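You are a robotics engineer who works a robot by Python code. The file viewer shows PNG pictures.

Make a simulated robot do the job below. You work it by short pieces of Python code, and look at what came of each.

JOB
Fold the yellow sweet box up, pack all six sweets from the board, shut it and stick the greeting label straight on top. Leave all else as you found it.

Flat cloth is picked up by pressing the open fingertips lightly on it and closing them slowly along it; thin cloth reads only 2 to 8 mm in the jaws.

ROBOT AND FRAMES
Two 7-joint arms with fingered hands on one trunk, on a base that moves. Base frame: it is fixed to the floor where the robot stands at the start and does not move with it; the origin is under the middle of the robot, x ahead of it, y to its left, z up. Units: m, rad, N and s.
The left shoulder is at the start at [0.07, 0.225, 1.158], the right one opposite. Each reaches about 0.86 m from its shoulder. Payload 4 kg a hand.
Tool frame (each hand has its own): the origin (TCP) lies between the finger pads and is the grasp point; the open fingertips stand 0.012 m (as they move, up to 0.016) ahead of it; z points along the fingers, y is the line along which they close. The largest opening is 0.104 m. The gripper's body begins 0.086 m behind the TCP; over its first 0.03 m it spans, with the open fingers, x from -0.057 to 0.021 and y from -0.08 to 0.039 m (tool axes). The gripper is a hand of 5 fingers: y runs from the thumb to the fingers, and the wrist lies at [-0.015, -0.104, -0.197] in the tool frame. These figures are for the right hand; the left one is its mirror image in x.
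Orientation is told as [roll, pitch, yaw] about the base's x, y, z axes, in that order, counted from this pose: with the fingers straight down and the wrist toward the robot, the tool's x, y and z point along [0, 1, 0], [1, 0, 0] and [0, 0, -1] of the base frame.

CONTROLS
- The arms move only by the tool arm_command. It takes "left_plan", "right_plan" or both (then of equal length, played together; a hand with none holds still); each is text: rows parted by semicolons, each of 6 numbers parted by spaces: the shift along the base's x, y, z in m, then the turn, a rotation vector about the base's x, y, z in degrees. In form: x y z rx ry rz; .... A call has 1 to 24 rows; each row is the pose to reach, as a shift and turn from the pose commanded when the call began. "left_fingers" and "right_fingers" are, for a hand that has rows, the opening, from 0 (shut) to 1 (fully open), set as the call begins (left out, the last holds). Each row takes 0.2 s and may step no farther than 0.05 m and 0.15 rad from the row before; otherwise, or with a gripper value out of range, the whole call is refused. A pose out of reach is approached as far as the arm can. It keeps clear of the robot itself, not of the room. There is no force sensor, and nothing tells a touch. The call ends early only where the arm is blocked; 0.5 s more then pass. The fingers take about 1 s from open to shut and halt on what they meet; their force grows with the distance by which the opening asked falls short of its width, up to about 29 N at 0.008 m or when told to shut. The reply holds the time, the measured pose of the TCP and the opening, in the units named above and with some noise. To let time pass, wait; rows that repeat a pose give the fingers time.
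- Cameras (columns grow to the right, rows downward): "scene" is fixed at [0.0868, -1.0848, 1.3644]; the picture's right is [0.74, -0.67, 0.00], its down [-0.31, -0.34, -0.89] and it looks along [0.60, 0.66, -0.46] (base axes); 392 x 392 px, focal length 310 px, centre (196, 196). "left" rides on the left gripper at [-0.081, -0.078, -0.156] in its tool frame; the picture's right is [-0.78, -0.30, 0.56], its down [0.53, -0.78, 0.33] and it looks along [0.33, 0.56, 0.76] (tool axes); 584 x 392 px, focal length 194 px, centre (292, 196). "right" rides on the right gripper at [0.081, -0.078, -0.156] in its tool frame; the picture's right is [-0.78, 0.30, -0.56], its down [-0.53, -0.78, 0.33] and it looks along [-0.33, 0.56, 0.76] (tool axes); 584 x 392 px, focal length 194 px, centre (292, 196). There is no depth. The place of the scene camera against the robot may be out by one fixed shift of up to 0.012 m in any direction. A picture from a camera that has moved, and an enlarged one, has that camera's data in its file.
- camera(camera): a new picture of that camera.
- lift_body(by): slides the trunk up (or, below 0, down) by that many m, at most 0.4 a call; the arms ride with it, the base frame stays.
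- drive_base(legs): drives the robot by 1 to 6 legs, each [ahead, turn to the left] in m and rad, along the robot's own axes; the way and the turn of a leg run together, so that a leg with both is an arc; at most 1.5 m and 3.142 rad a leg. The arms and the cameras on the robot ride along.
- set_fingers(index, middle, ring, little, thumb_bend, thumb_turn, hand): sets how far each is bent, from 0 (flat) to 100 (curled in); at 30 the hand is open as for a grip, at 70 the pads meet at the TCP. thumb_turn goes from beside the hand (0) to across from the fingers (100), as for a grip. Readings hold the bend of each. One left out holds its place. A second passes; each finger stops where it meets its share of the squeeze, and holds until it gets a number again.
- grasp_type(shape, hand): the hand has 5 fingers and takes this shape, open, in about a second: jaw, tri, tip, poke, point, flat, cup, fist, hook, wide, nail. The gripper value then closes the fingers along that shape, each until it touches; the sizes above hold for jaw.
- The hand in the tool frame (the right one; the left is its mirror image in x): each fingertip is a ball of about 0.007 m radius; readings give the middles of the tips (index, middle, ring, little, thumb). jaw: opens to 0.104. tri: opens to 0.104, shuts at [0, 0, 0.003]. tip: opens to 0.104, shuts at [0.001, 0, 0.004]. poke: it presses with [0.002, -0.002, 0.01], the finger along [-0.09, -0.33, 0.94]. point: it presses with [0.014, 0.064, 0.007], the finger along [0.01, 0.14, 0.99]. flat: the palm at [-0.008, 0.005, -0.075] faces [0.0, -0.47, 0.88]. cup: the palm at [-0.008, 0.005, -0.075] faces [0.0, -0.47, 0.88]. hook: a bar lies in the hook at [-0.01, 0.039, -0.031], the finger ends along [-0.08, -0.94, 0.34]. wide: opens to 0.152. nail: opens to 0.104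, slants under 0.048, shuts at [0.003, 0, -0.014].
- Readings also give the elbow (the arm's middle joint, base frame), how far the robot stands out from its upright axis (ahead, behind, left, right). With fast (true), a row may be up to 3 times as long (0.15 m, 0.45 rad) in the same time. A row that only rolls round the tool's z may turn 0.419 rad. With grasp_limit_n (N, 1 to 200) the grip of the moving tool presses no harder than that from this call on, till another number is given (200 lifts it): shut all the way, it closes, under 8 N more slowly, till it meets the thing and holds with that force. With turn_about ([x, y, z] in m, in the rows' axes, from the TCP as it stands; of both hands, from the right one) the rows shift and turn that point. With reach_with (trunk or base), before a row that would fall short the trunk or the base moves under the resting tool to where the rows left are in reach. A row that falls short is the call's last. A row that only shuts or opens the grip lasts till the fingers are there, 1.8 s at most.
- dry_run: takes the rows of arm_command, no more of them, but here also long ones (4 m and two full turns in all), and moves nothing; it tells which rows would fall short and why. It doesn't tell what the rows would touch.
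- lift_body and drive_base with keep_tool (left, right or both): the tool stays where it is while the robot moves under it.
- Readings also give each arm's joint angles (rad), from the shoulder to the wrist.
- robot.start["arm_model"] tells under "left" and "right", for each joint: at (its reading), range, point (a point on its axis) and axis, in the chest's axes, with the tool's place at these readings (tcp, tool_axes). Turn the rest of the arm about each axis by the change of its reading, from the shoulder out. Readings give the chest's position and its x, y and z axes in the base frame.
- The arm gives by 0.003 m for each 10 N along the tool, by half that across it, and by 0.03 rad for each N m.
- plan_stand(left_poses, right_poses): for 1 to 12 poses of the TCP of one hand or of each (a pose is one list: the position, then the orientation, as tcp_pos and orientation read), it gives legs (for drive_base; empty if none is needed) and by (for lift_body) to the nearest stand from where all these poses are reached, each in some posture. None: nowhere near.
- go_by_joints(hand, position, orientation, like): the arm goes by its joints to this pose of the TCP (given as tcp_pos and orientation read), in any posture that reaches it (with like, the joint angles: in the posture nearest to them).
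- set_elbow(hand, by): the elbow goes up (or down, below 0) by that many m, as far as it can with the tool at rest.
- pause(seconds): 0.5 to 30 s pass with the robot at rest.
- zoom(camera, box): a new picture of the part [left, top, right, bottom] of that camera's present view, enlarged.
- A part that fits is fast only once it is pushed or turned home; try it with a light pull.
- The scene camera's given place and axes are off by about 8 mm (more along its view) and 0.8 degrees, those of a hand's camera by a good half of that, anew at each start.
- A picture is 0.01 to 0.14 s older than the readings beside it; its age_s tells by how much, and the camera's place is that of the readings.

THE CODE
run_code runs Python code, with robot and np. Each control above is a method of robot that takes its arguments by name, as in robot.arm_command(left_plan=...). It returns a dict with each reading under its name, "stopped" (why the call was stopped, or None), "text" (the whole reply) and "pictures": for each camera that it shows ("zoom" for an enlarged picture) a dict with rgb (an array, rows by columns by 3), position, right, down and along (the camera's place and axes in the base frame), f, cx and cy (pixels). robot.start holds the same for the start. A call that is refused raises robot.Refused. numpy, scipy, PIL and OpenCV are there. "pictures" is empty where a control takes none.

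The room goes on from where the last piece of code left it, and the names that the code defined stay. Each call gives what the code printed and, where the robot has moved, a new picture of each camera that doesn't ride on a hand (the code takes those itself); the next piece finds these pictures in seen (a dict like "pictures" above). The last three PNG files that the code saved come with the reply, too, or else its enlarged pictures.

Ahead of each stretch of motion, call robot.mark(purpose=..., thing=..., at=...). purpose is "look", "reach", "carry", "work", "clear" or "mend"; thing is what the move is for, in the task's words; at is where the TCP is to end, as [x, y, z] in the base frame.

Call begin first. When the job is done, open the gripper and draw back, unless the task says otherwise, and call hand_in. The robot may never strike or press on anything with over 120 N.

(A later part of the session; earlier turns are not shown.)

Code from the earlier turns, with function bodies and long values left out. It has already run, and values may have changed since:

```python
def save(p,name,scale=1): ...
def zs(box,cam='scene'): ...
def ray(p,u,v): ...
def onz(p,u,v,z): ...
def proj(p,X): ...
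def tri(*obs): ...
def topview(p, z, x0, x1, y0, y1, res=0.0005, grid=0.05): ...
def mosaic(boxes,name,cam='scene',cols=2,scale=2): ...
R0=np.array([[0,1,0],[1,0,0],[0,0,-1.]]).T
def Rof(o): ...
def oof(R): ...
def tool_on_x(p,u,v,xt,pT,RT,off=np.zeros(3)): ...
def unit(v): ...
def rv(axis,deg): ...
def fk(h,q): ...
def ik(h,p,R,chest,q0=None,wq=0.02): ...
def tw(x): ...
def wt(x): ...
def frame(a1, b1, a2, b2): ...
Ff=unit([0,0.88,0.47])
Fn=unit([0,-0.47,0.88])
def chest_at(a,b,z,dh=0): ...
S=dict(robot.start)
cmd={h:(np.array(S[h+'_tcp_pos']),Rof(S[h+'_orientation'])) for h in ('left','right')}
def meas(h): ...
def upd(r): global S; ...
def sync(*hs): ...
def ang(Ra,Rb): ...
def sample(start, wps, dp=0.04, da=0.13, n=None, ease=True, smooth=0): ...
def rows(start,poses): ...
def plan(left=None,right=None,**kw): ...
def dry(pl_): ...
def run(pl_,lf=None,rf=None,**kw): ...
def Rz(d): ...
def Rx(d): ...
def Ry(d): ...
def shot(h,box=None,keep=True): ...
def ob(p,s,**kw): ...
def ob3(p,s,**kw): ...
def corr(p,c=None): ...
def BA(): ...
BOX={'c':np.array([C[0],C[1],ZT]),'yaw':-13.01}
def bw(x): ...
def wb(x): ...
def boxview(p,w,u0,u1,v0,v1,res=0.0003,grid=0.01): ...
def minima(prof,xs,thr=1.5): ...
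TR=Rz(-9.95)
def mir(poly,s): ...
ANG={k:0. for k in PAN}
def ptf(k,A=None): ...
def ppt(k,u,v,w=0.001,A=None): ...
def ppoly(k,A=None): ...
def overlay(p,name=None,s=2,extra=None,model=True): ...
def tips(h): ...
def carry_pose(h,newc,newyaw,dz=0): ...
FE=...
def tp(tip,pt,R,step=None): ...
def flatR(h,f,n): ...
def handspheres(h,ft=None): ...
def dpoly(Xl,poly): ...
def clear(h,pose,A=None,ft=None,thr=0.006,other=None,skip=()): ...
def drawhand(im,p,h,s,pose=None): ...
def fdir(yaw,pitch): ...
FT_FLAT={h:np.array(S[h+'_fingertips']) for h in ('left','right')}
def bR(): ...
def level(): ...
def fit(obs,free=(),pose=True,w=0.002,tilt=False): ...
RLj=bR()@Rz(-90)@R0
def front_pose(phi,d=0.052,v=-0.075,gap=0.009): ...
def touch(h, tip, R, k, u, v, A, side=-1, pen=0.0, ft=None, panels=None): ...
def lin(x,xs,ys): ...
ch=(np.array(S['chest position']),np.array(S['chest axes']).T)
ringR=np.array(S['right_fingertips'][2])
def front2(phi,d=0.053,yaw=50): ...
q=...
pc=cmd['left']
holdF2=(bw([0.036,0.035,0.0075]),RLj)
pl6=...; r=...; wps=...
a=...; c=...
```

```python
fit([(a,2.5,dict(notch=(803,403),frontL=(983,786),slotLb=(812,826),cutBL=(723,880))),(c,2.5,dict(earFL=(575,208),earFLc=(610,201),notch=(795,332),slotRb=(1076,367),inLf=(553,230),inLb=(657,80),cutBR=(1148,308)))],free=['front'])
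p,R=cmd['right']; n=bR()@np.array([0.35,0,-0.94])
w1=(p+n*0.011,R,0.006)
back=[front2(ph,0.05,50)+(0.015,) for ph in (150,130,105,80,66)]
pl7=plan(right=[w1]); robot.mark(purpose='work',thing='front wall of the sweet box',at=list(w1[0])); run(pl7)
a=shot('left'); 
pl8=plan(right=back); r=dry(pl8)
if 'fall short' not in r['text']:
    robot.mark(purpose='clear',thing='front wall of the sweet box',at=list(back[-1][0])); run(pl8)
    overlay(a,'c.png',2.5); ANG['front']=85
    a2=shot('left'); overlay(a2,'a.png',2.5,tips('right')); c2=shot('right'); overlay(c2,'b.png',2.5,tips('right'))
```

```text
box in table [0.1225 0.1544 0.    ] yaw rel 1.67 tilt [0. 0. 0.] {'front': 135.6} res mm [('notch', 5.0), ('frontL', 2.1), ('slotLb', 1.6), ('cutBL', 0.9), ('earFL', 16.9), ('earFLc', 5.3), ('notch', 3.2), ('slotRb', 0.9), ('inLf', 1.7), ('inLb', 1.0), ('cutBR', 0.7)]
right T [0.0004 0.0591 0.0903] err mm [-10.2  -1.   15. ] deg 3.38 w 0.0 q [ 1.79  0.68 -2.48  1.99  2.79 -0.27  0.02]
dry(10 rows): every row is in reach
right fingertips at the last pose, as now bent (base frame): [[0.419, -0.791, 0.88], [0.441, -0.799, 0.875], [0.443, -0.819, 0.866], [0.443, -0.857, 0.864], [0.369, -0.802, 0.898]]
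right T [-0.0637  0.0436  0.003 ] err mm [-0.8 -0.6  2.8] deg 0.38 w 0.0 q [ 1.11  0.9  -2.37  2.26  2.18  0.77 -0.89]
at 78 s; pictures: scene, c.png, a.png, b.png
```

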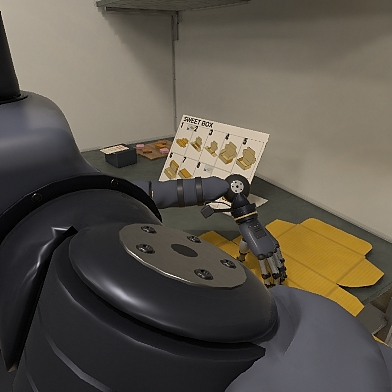

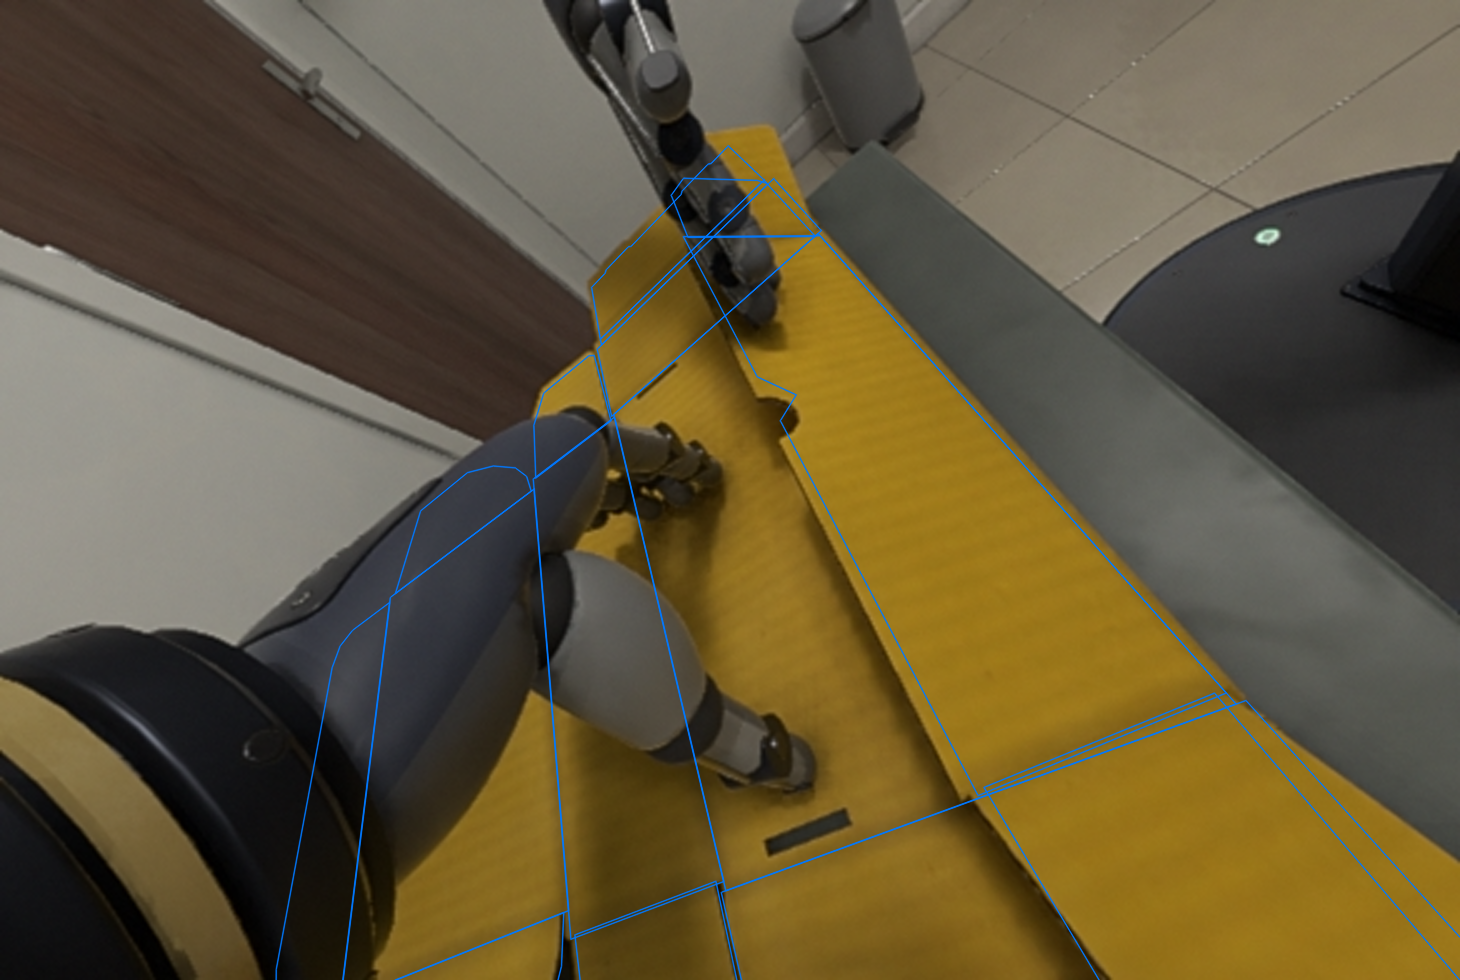

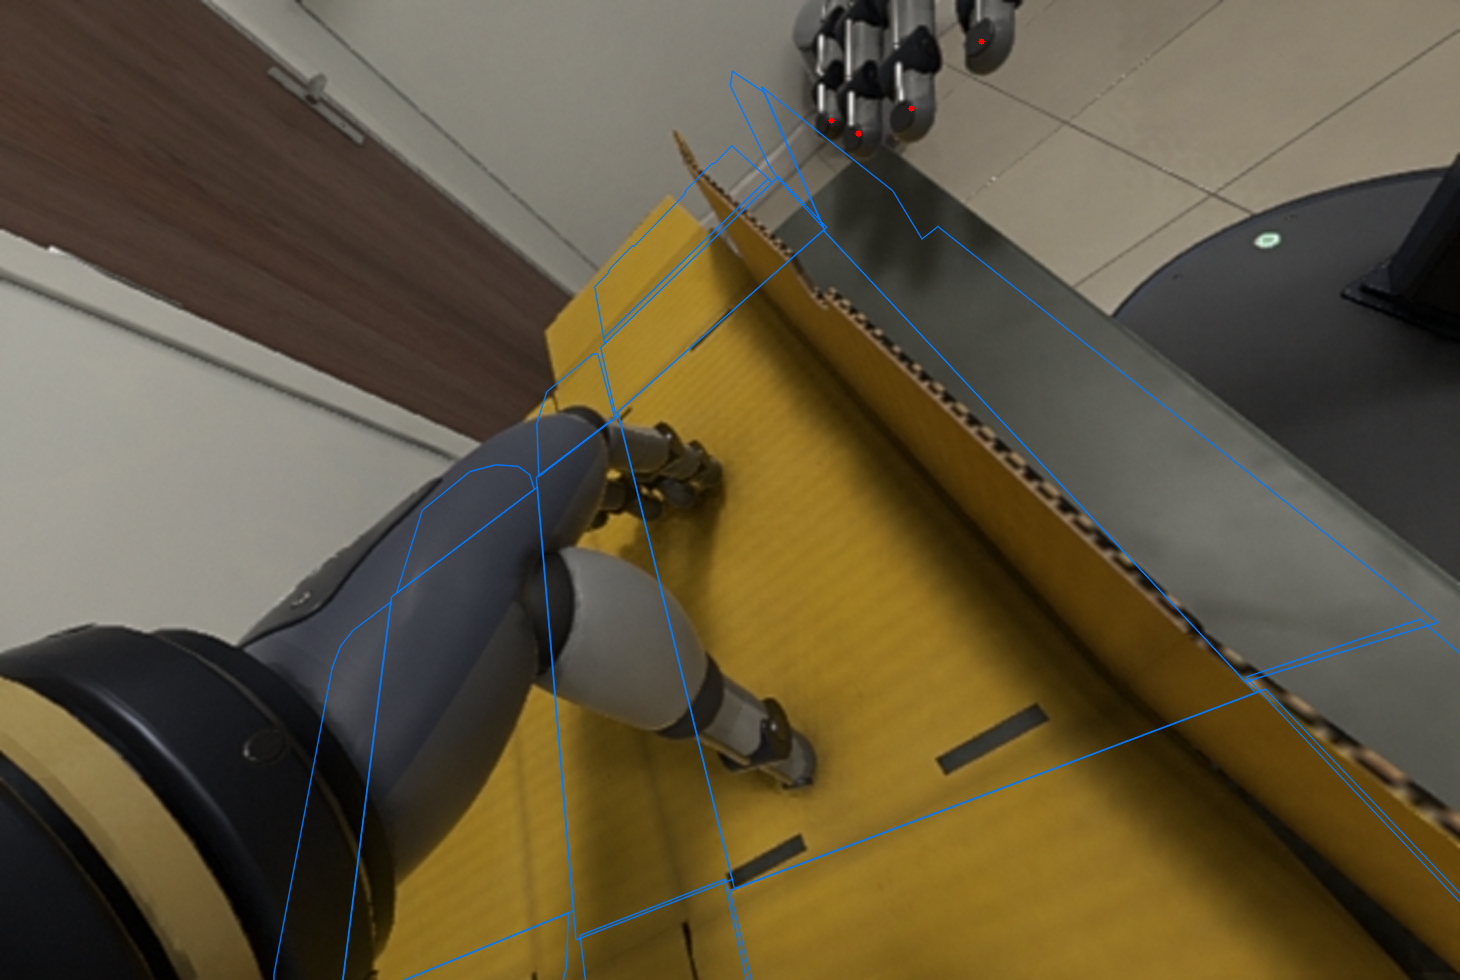

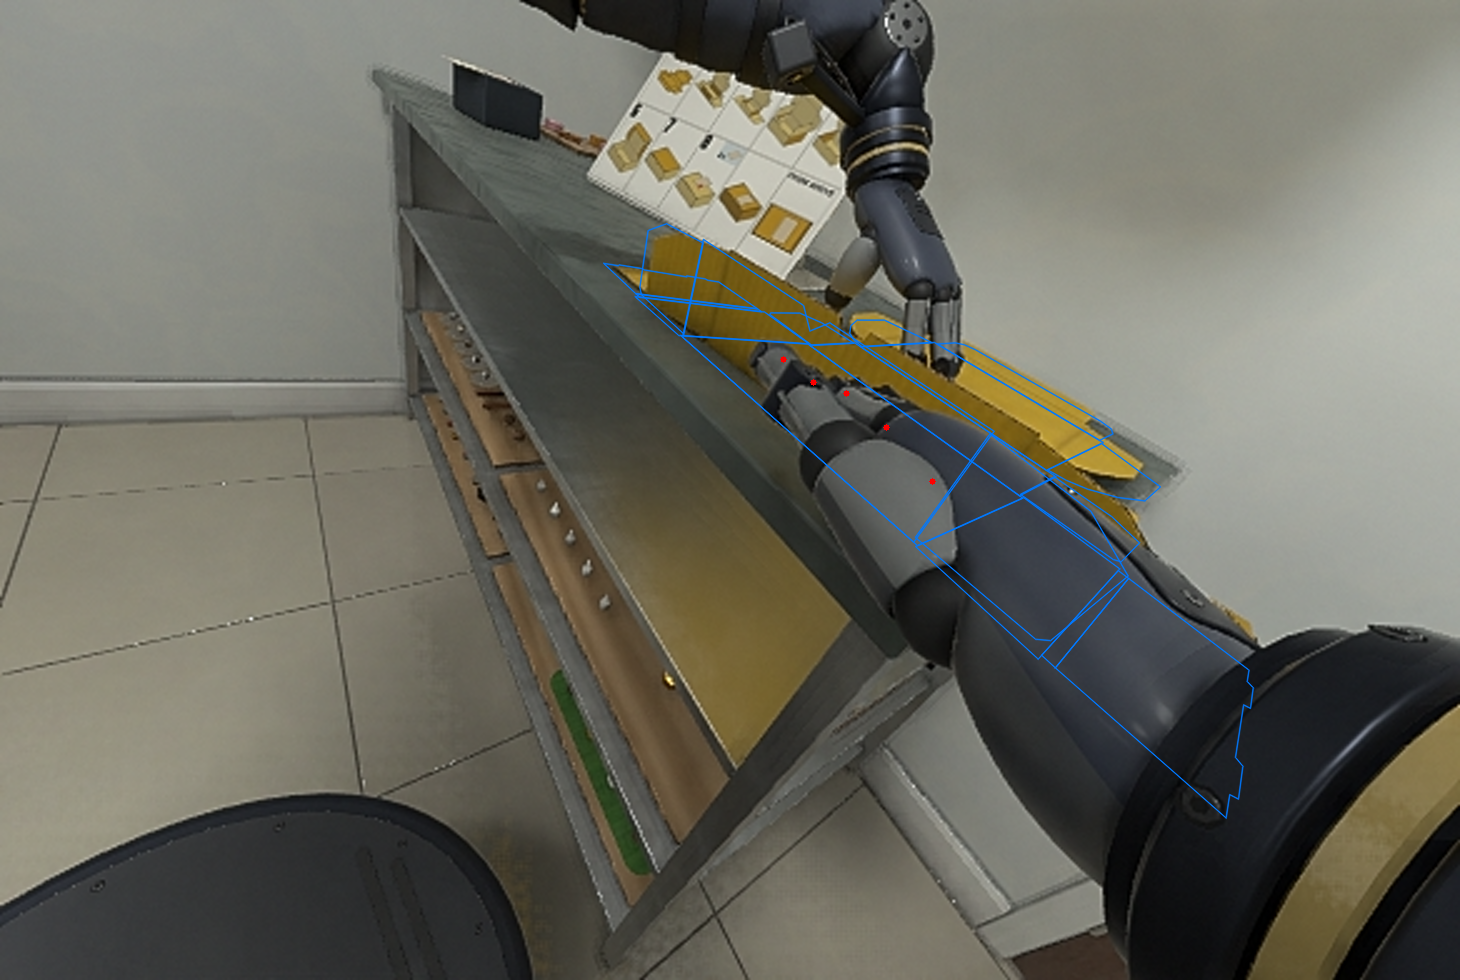

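```python
ANG['front']=95
s_=shot('scene',[222,192,392,362])
FE['notchL']=('front',-.147,.011); FE['notchR']=('front',-.147,-.011)
fit([(a2,2.5,dict(slotLf=(992,739),slotLb=(766,861),slotRf=(712,330),cutBL=(686,925),frontL=(1197,628),inRf=(670,197),inRb=(546,332),notchL=(832,292),earFRc=(683,143))),(c2,2.5,dict(inLf=(620,270),frontR=(1042,434),earFLc=(668,234),flapR=(1143,466)))],free=['front','earFR','earFL','back'])
overlay(a2,'a.png',2.5,tips('right')); overlay(s_,'b.png',3)
```

```text
box in table [0.1533 0.1545 0.    ] yaw rel 6.61 tilt [0. 0. 0.] {'front': 82.1, 'earFR': -12.5, 'earFL': -27.6, 'back': 3.9} res mm [('slotLf', 1.5), ('slotLb', 0.9), ('slotRf', 0.8), ('cutBL', 1.5), ('frontL', 0.1), ('inRf', 2.1), ('inRb', 4.1), ('notchL', 1.3), ('earFRc', 8.8), ('inLf', 5.8), ('frontR', 1.3), ('earFLc', 0.3), ('flapR', 0.1)]
at 78 s; pictures: a.png, b.png
```

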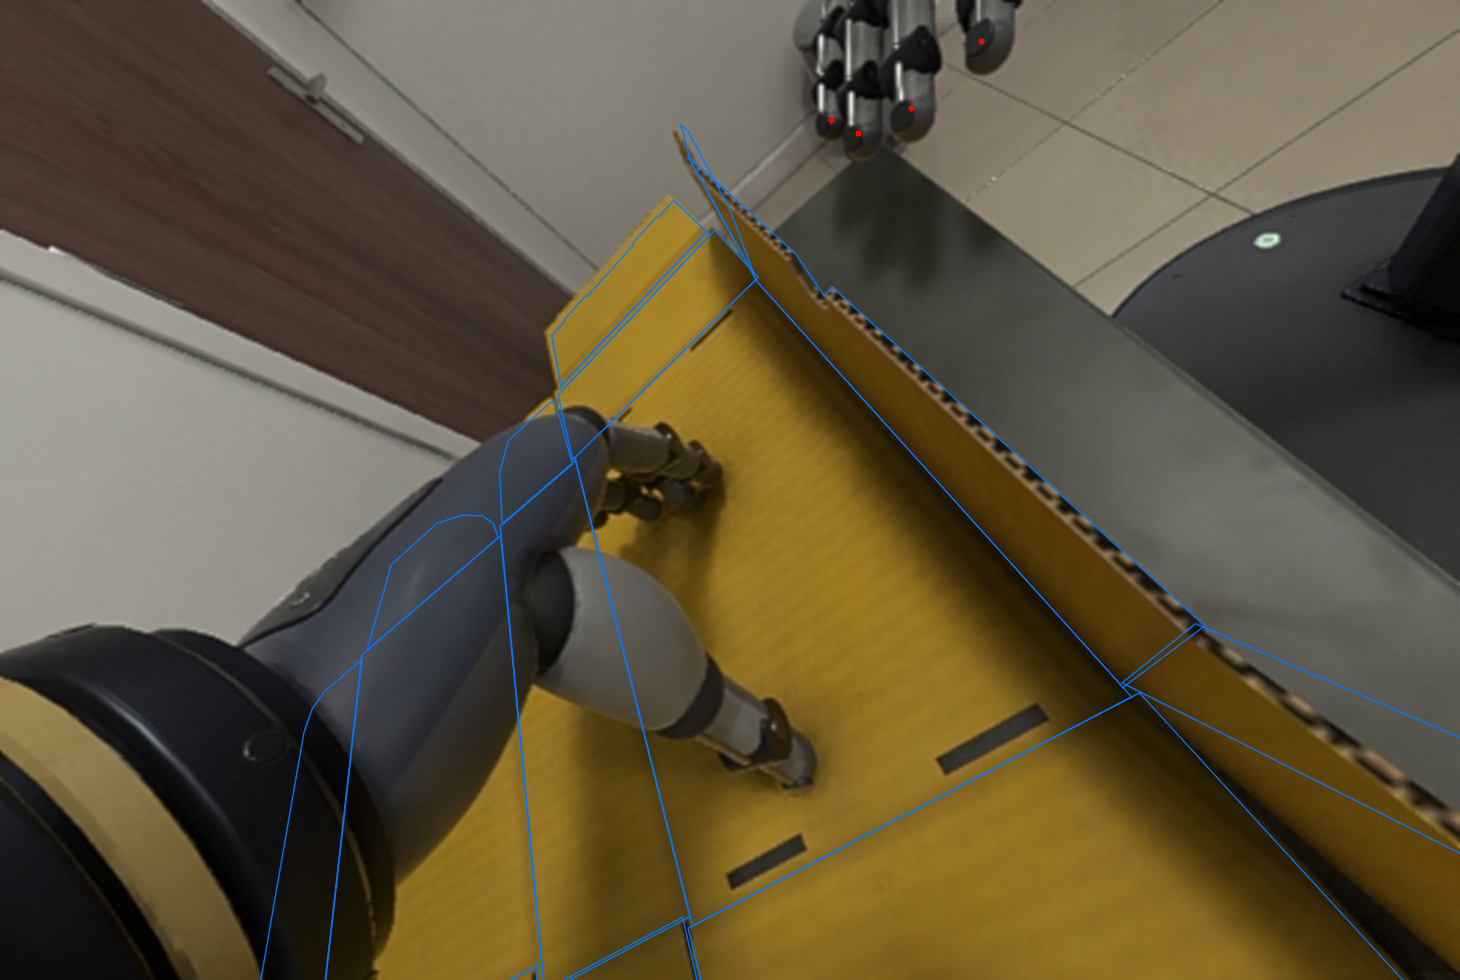

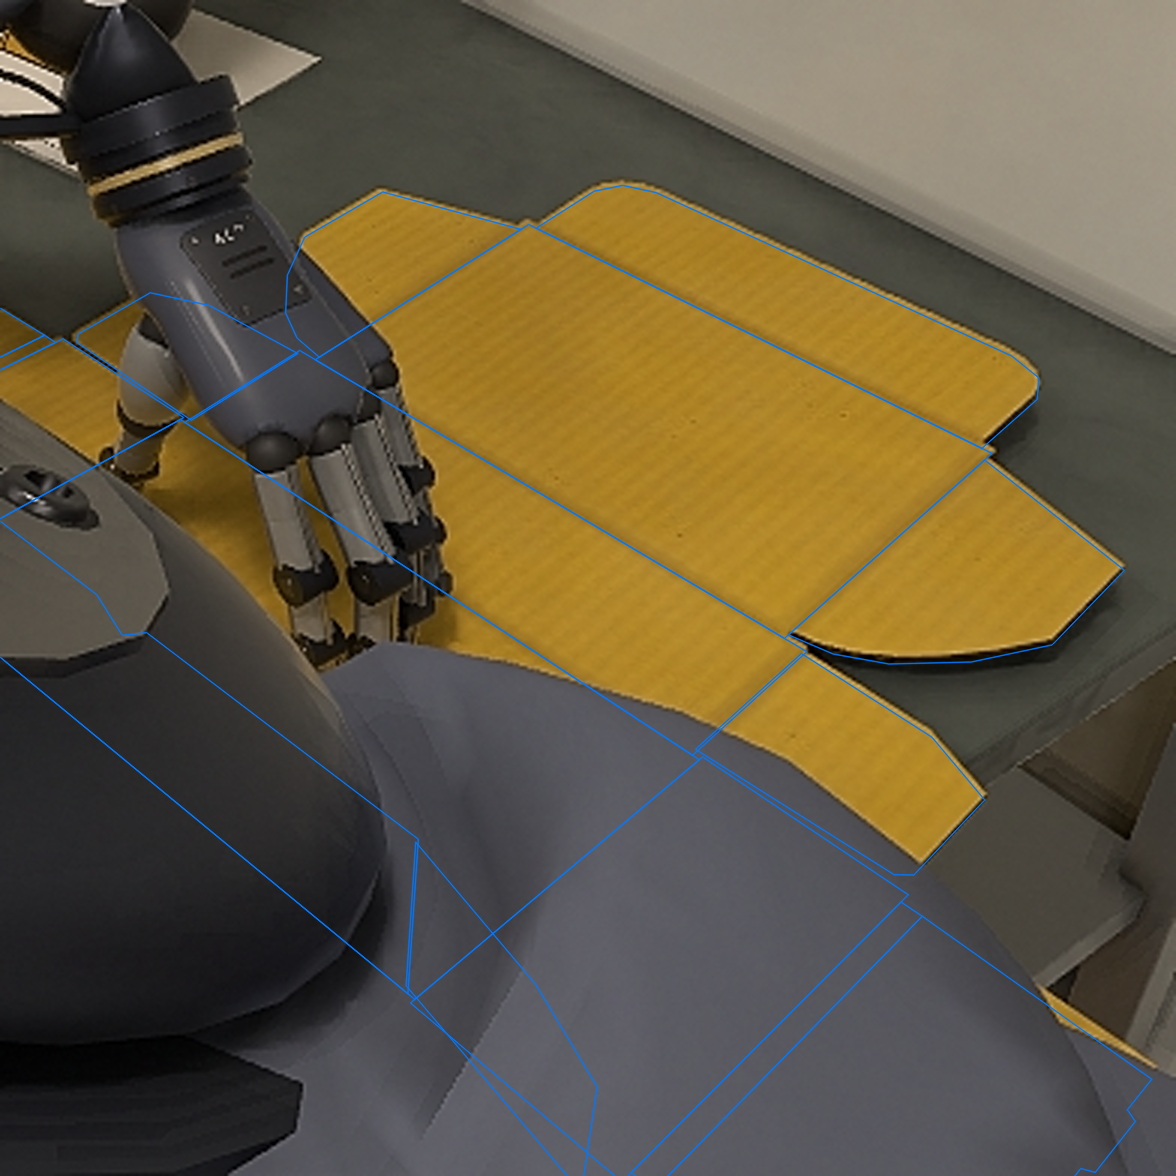

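```python
ANG.update(earFR=-5,earFL=-8)
NEW=dict(c=tw([0.085,0.085,0]),yaw=-9.95,tilt=np.zeros(3))
import contextlib,copy
@contextlib.contextmanager
def boxat(B_):
    old=copy.deepcopy(BOX); BOX.update(copy.deepcopy(B_))
    try: yield
    finally: BOX.update(old)
midR=FT_FLAT['right'][1]
def back_pose(phi,d,v,lead=8,yaw=0):
    # flat hand, palm toward the back wall's outer face, fingers along +v
    c,s=np.cos(np.radians(phi)),np.sin(np.radians(phi))
    rad=np.array([c,0,s]); nin=np.array([-s,0,c])
    f=unit(np.array([0,1,0])+rad*np.tan(np.radians(yaw))+nin*np.tan(np.radians(lead)))
    R=bR()@frame(Ff,f,Fn,nin)
    return touch('right',midR,R,'back',0.076+d,v,dict(ANG,back=phi),ft=FT_FLAT['right'],panels=['back','lid','earBR','flapR'])
SB=[(4,0.085,-0.098,5),(15,0.085,-0.096,5),(28,0.082,-0.088,5),(42,0.074,-0.078,5),(58,0.066,-0.072,5),(75,0.062,-0.07,5),(95,0.062,-0.07,5),(115,0.062,-0.07,5),(135,0.062,-0.07,5)]
chL=(np.array(S['chest position'])+[0,0,-0.13],np.array(S['chest axes']).T)
with boxat(NEW):
    q=[0.8,0.4,-0.5,0.8,2.2,-1.8,1.0]
    for phi,d,v,yw in SB:
        A_=dict(ANG,back=phi); ps=back_pose(phi,d,v,yaw=yw); q,e,ea,pts=ik('right',*ps,chL,q)
        Rp,t=ptf('back',A_); tt=(wb(ps[0]+FT_FLAT['right']@ps[1].T)-t)@Rp
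        print(phi,clear('right',ps,A_,ft=FT_FLAT['right'],thr=0.01),np.round(q,2),round(e,3),'elbow',np.round(wt(pts[3]),2),'wrist',np.round(wt(pts[5]),2),np.round([(tt[:,0]-0.076)*1000,-tt[:,2]*1000]).tolist())
    RLp=bR()@R0
    q,e,ea,pts=ik('left',bw([-0.078,-0.05,0.018]),RLp,chL,S['left_joint angles']); print('left',np.round(q,2),e,np.round(wt(pts[3]),2))
q,e,ea,pts=ik('left',bw([-0.078,-0.05,0.018]),bR()@R0,chL,S['left_joint angles']); print('left',np.round(q,2),e,np.round(wt(pts[3]),2))
print(wt(cmd['right'][0]),wt(cmd['left'][0]))
```

```text
4 ring-back 5, ind-lid 1, lit-earBR 5, ind-flapR -0, mid-TABLE 5 [ 0.6   0.37 -0.22  0.57  2.58 -1.81  1.17] 0.0 elbow [-0.05 -0.24  0.03] wrist [ 0.23 -0.27 -0.1 ] [[106.0, 85.0, 62.0, 38.0, 131.0], [7.0, 12.0, 12.0, 13.0, 21.0]]
15 ring-back 5, ind-lid 0, lit-earBR 5, ind-flapR 0, mid-TABLE 8 [ 0.68  0.36 -0.24  0.49  2.53 -1.92  1.  ] 0.0 elbow [-0.03 -0.23  0.05] wrist [ 0.25 -0.27 -0.09] [[106.0, 85.0, 62.0, 38.0, 131.0], [8.0, 12.0, 12.0, 13.0, 21.0]]
28 ring-back 5, ind-lid -0, lit-earBR 5, ind-flapR 1 [ 0.72  0.37 -0.3   0.5   2.53 -1.99  0.81] 0.0 elbow [-0.02 -0.23  0.06] wrist [ 0.26 -0.26 -0.07] [[103.0, 82.0, 59.0, 35.0, 128.0], [7.0, 12.0, 12.0, 13.0, 21.0]]
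42 mid-back 5, ind-lid 0, lit-earBR 6, ind-flapR 5 [ 0.73  0.43 -0.5   0.6   2.63 -1.99  0.57] 0.0 elbow [-0.02 -0.25  0.06] wrist [ 0.27 -0.25 -0.05] [[95.0, 74.0, 51.0, 27.0, 120.0], [8.0, 12.0, 12.0, 13.0, 21.0]]
58 mid-back 4, ind-lid 0, lit-earBR 9, ind-flapR 6 [ 0.75  0.48 -0.6   0.71  2.61 -1.99  0.31] 0.0 elbow [-0.02 -0.26  0.07] wrist [ 0.27 -0.24 -0.02] [[87.0, 66.0, 43.0, 19.0, 112.0], [8.0, 12.0, 12.0, 13.0, 21.0]]
75 mid-back 4, ind-lid 0, ind-flapR 7 [ 0.73  0.53 -0.59  0.84  2.5  -1.98  0.08] 0.0 elbow [-0.03 -0.28  0.07] wrist [ 0.27 -0.24  0.01] [[83.0, 62.0, 39.0, 15.0, 108.0], [8.0, 12.0, 12.0, 13.0, 21.0]]
95 mid-back 4, ind-lid 0, ind-flapR 7 [ 0.7   0.59 -0.56  1.03  2.36 -1.92 -0.17] 0.0 elbow [-0.04 -0.3   0.08] wrist [ 0.26 -0.24  0.05] [[83.0, 62.0, 39.0, 15.0, 108.0], [8.0, 12.0, 12.0, 13.0, 21.0]]
115 mid-back 4, ind-lid -0, ind-flapR 7 [ 0.64  0.66 -0.51  1.24  2.23 -1.83 -0.4 ] 0.0 elbow [-0.06 -0.32  0.08] wrist [ 0.24 -0.24  0.08] [[83.0, 62.0, 39.0, 15.0, 108.0], [7.0, 12.0, 12.0, 13.0, 21.0]]
135 mid-back 4, ind-lid 0, ind-flapR 7 [ 0.55  0.73 -0.45  1.44  2.09 -1.71 -0.63] 0.0 elbow [-0.08 -0.34  0.07] wrist [ 0.21 -0.24  0.1 ] [[83.0, 62.0, 39.0, 15.0, 108.0], [8.0, 12.0, 12.0, 13.0, 21.0]]
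left [ 1.11  0.08 -1.48  2.17  0.53 -1.99  1.64] 9.128555306680853e-05 [-0.02  0.34  0.13]
left [ 0.83  0.17 -1.12  2.08  0.27 -1.99  1.21] 9.17473199226056e-05 [-0.08  0.37  0.06]
[-0.0629  0.0442  0.0002] [0.1553 0.1918 0.0075]
at 78 s; pictures: none, as the robot has not moved
```

```python
RLp=bR()@Ry(-4)@R0
Lup=(bw([-0.088,-0.045,0.235]),RLp)
Rhs=TR@frame(Ff,fdir(70,-5),Fn,[-1,0,0.2])
Rmid=tp(midR,tw([0.16,-0.12,0.22]),Rhs)
pc=cmd['left']; pr_=cmd['right']
pl9=plan(left=[(pc[0]+[0,0,0.03],pc[1],0.02),(pc[0]+[0,0,0.11],Rz(15)@pc[1]),Lup],right=[(pr_[0]+TR@[-0.01,-0.05,0.06],pr_[1]),Rmid])
print([(clear('left',l,other=r_,thr=0.008),clear('right',r_,thr=0.01)) for l,r_ in zip(pl9['left'],pl9['right'])])
r=dry(pl9)
if 'fall short' not in r['text']:
    robot.mark(purpose='reach',thing='front wall of the sweet box',at=list(Lup[0]-[0,0,0.13]))
    run(pl9,lf=0.55); print(S['right_elbow'],S['left_elbow'])
```

```text
[('ind-base 4, ind-TABLE 6', ''), ('', ''), ('', ''), ('', ''), ('', ''), ('', ''), ('', ''), ('', ''), ('', ''), ('', ''), ('', ''), ('', ''), ('', ''), ('', ''), ('', ''), ('', '')]
dry(16 rows): every row is in reach
left fingertips at the last pose, as now bent (base frame): [[0.555, -0.813, 1.055], [0.557, -0.796, 1.054], [0.558, -0.779, 1.058], [0.555, -0.764, 1.077], [0.438, -0.8, 1.048]]
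right fingertips at the last pose, as now bent (base frame): [[0.54, -1.043, 1.065], [0.545, -1.034, 1.043], [0.537, -1.042, 1.021], [0.519, -1.064, 1.002], [0.528, -1.084, 1.097]]
left T [0.0703 0.0984 0.2348] err mm [-0.7 -1.3 -0.2] deg 0.23 w 0.0559 q [ 1.31  0.22 -1.3   2.18  0.71 -2.01  1.58]
right T [ 0.0709 -0.175   0.2511] err mm [-0.2 -0.5  1. ] deg 0.17 w 0.0 q [ 0.04  1.04 -0.06  1.58  2.61 -1.47  0.19]
[0.1497, -1.2794, 1.0628] [0.4682, -0.4965, 1.1514]
at 83 s; pictures: scene
```

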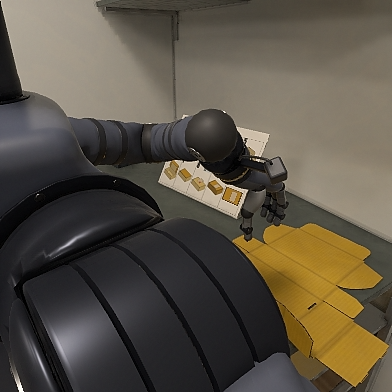

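```python
upd(robot.lift_body(by=-0.13)); sync(); print(S['chest position'])
a=shot('scene',[172,172,392,392]); overlay(a,'a.png',3); b=shot('left'); overlay(b,'b.png',2.5); c=shot('right'); overlay(c,'c.png',2.5)
print(S['left_fingertips'],S['left_bend'])
```

```text
[0.0718, -0.7664, 1.0976]
[[-0.0064, 0.0354, 0.0042], [0.0112, 0.036, 0.0038], [0.0276, 0.0364, -0.0002], [0.0422, 0.0379, -0.012], [-0.0002, -0.0365, 0.0031]] [48.0, 48.0, 48.0, 48.0, 49.0, 100.0]
at 85 s; pictures: scene, a.png, b.png, c.png
```

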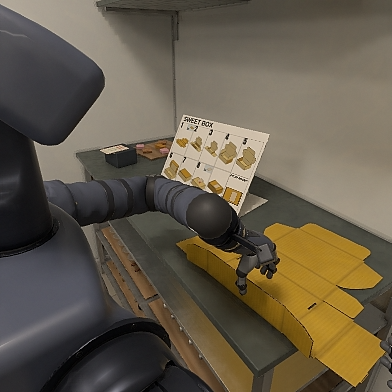

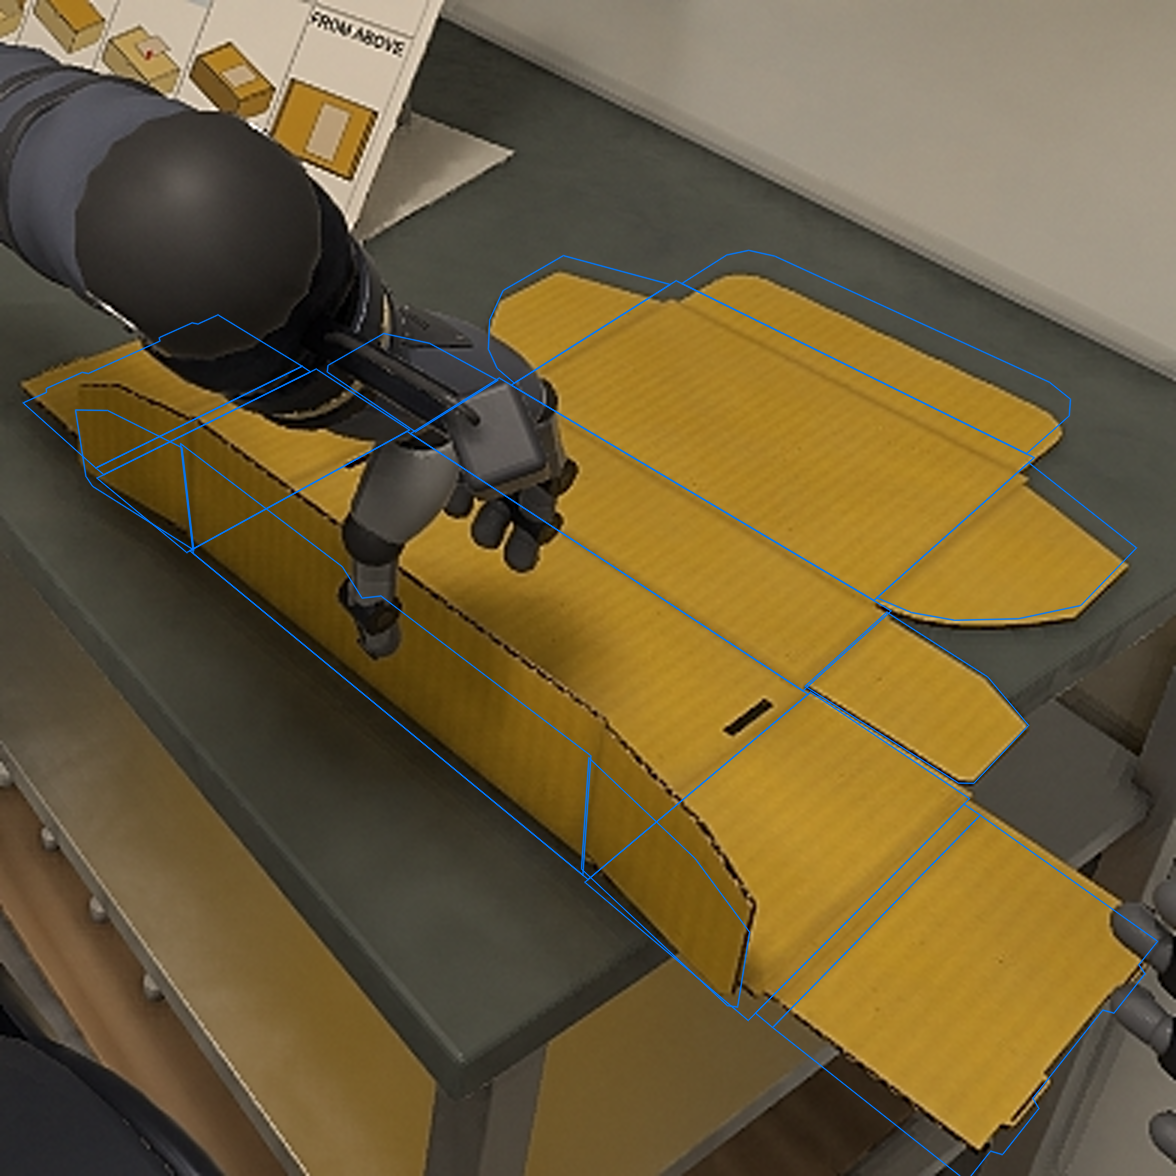

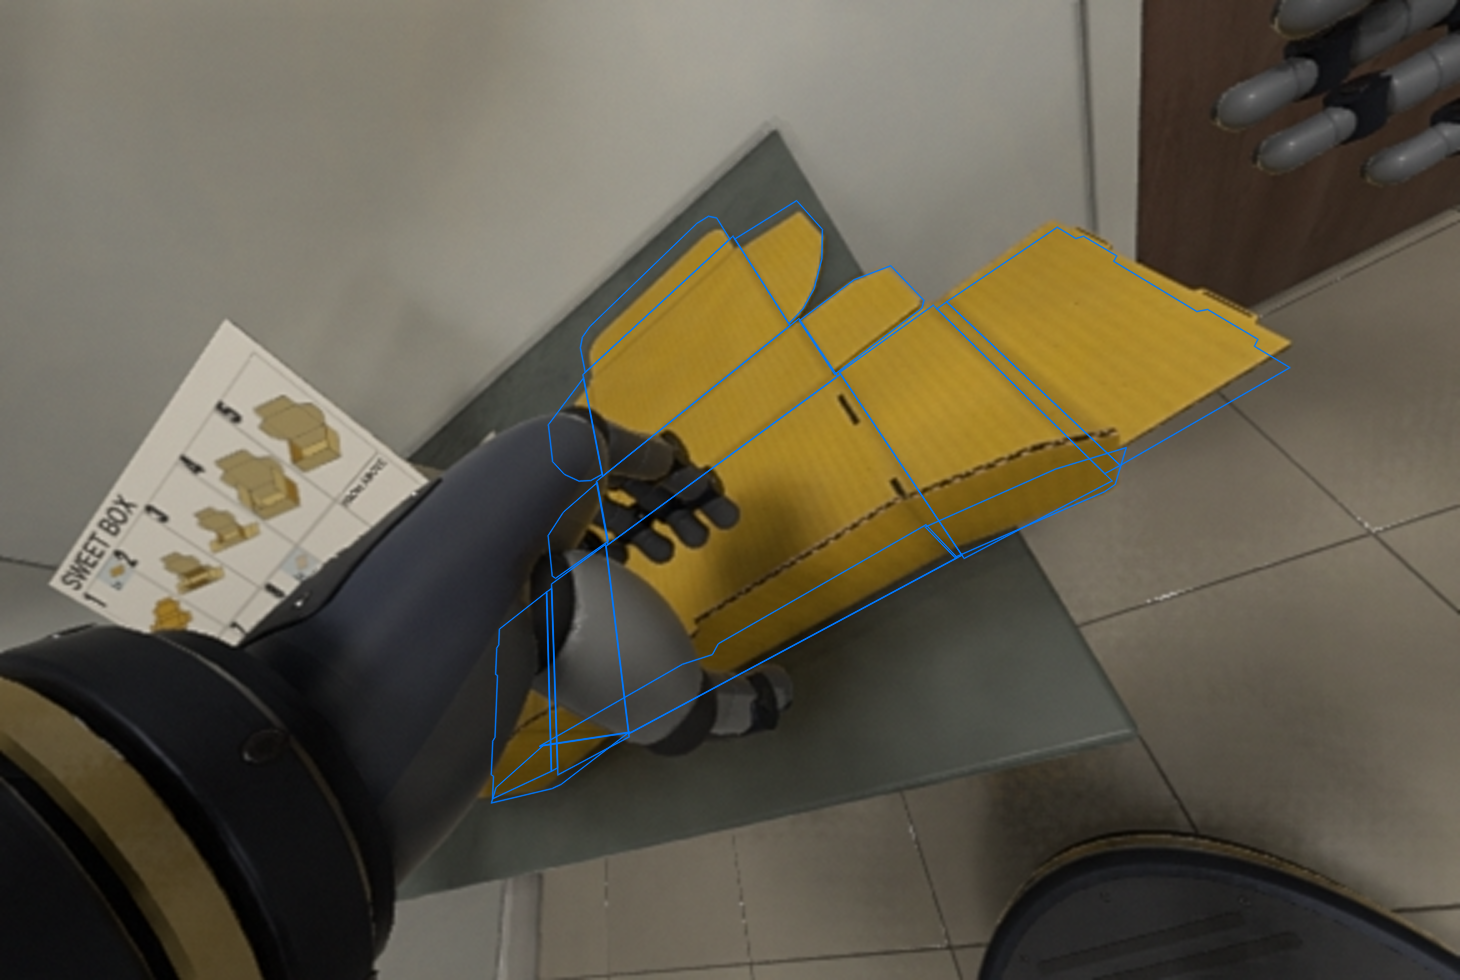

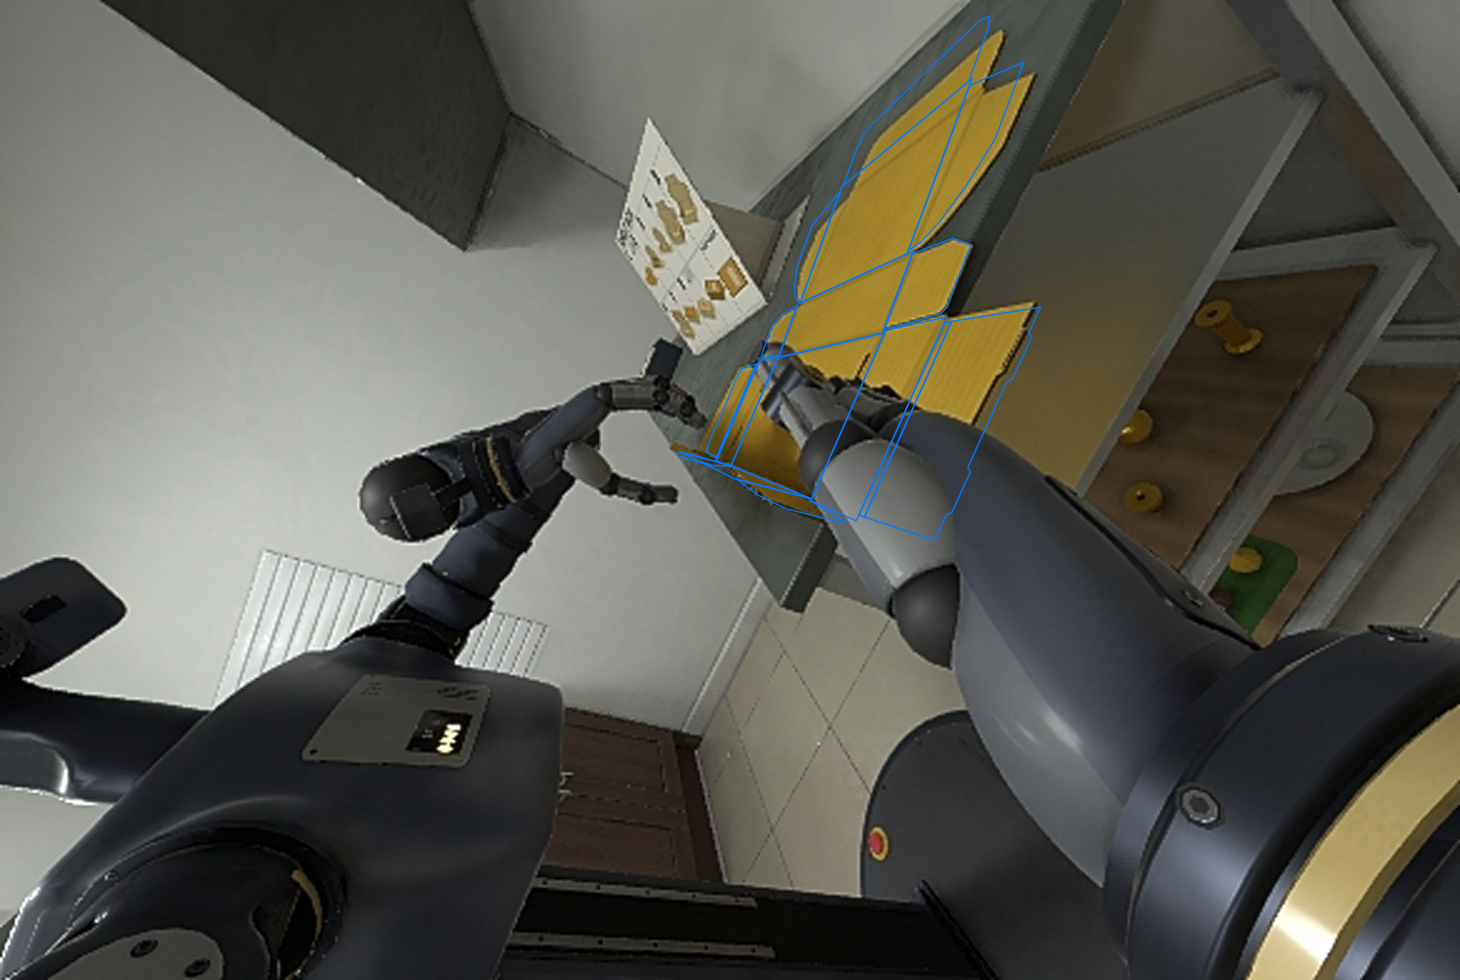

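```python
fit([(a,3,dict(inLf=(22,384),earFLc=(120,385),earFL=(80,387),frontL=(200,418),frontR=(606,717),earFRc=(711,832),earFR=(754,903),slotRb=(749,718),cutBR=(807,687),cutLidR=(878,604),flapR=(1128,566),flapL=(560,272),lidRf=(1028,479),earBR=(1028,725),inRf=(978,1145))),
 (b,2.5,dict(inRb=(1053,220),inRf=(1292,343),earBR=(890,266),flapR=(800,212),slotRb=(849,409),frontR=(905,496),earFR=(1116,432),notchR=(696,620)))],free=['front','earFR','earFL','back','outR'],tilt=True)
overlay(a,'a.png',3)
Bt=copy.deepcopy(BOX)
wall=lambda d,v: bw(ppt('front',-0.076-d,v))
print(wt(wall(0,-0.045)),wt(wall(0.071,-0.045)))
RLp=Rz(BOX['yaw'])@Ry(-2)@R0
g=wall(0.022,-0.045)
pl10=plan(left=[(g+[0,0,0.04],RLp,0.02),(g,RLp,0.015)])
print([clear('left',l,thr=0.008) for l in pl10['left']]); dry(pl10)
```

```text
box in table [0.1546 0.1554 0.0049] yaw rel 6.66 tilt [0.  3.7 0. ] {'front': 84.3, 'earFR': -9.8, 'earFL': -10.7, 'back': 3.5, 'outR': 0.7} res mm [('inLf', 1.1), ('earFLc', 1.0), ('earFL', 0.8), ('frontL', 2.1), ('frontR', 1.8), ('earFRc', 2.6), ('earFR', 0.5), ('slotRb', 1.0), ('cutBR', 1.1), ('cutLidR', 0.9), ('flapR', 0.2), ('flapL', 0.5), ('lidRf', 1.0), ('earBR', 1.2), ('inRf', 0.7), ('inRb', 0.7), ('inRf', 0.1), ('earBR', 1.5), ('flapR', 1.4), ('slotRb', 0.6), ('frontR', 0.9), ('earFR', 0.7), ('notchR', 0.7)]
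[0.0845 0.1019 0.0109] [0.0821 0.1016 0.0818]
['', '', '', '', '', '']
dry(6 rows): every row is in reach
left fingertips at the last pose, as now bent (base frame): [[0.544, -0.81, 0.85], [0.546, -0.793, 0.85], [0.547, -0.776, 0.854], [0.55, -0.761, 0.866], [0.474, -0.8, 0.849]]
at 85 s; pictures: scene, a.png
```

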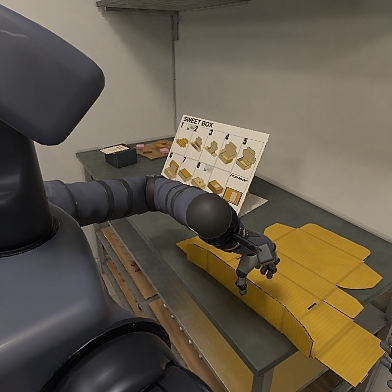

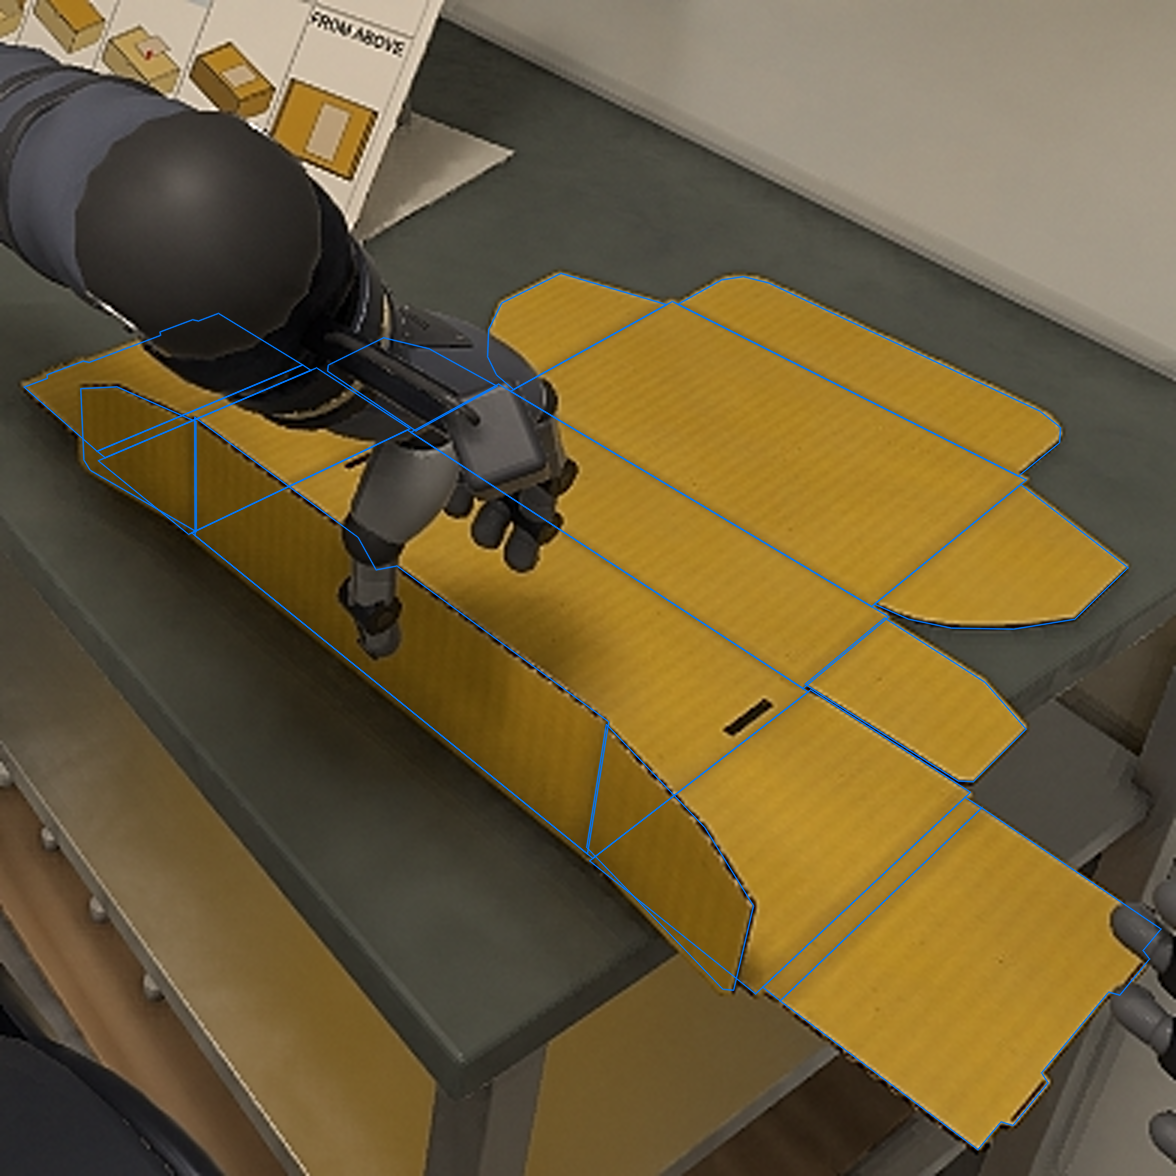

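```python
robot.mark(purpose='reach',thing='front wall of the sweet box',at=list(g))
run(pl10)
run({'left':[cmd['left']]},lf=0.0,grasp_limit_n=14); print(S['left_fingertips'],S['left_bend'])
FT_SHUT=np.array(S['left_fingertips'])
nc=tw([0.085,0.085,0]); nc[2]=BOX['c'][2]; wp=carry_pose('left',nc,-9.95)
pl11=plan(left=[wp],dp=0.02); r=dry(pl11)
if 'fall short' not in r['text']:
    robot.mark(purpose='carry',thing='yellow sweet box',at=list(wp[0]))
    run(pl11); BOX['c']=nc; BOX['yaw']=-9.95
    a=shot('scene',[172,172,392,392]); overlay(a,'a.png',3); b=shot('left'); overlay(b,'b.png',2.5)
```

```text
left T [0.084  0.1021 0.0336] err mm [0.3 0.3 0.7] deg 0.34 w 0.0559 q [ 1.36  0.3  -1.56  2.12  0.69 -1.76  1.71]
left T [0.0843 0.1016 0.0335] err mm [ 0.5 -0.2  0.6] deg 0.27 w 0.0 q [ 1.36  0.29 -1.56  2.12  0.69 -1.76  1.7 ]
[[-0.006, 0.0032, 0.0046], [0.0109, 0.0039, 0.0037], [0.028, 0.0035, 0.0005], [0.0433, 0.0025, -0.0118], [0.0004, -0.0108, 0.0028]] [70.0, 71.0, 71.0, 71.0, 68.0, 100.0]
dry(6 rows): every row is in reach
left fingertips at the last pose, as now bent (base frame): [[0.427, -0.856, 0.849], [0.43, -0.84, 0.849], [0.432, -0.823, 0.852], [0.435, -0.808, 0.865], [0.414, -0.848, 0.849]]
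left T [0.0073 0.0397 0.0317] err mm [-1.2 -0.3 -1.2] deg 0.32 w 0.0 q [ 1.44  0.08 -1.68  2.21  0.76 -1.83  1.92]
at 91 s; pictures: scene, a.png, b.png
```

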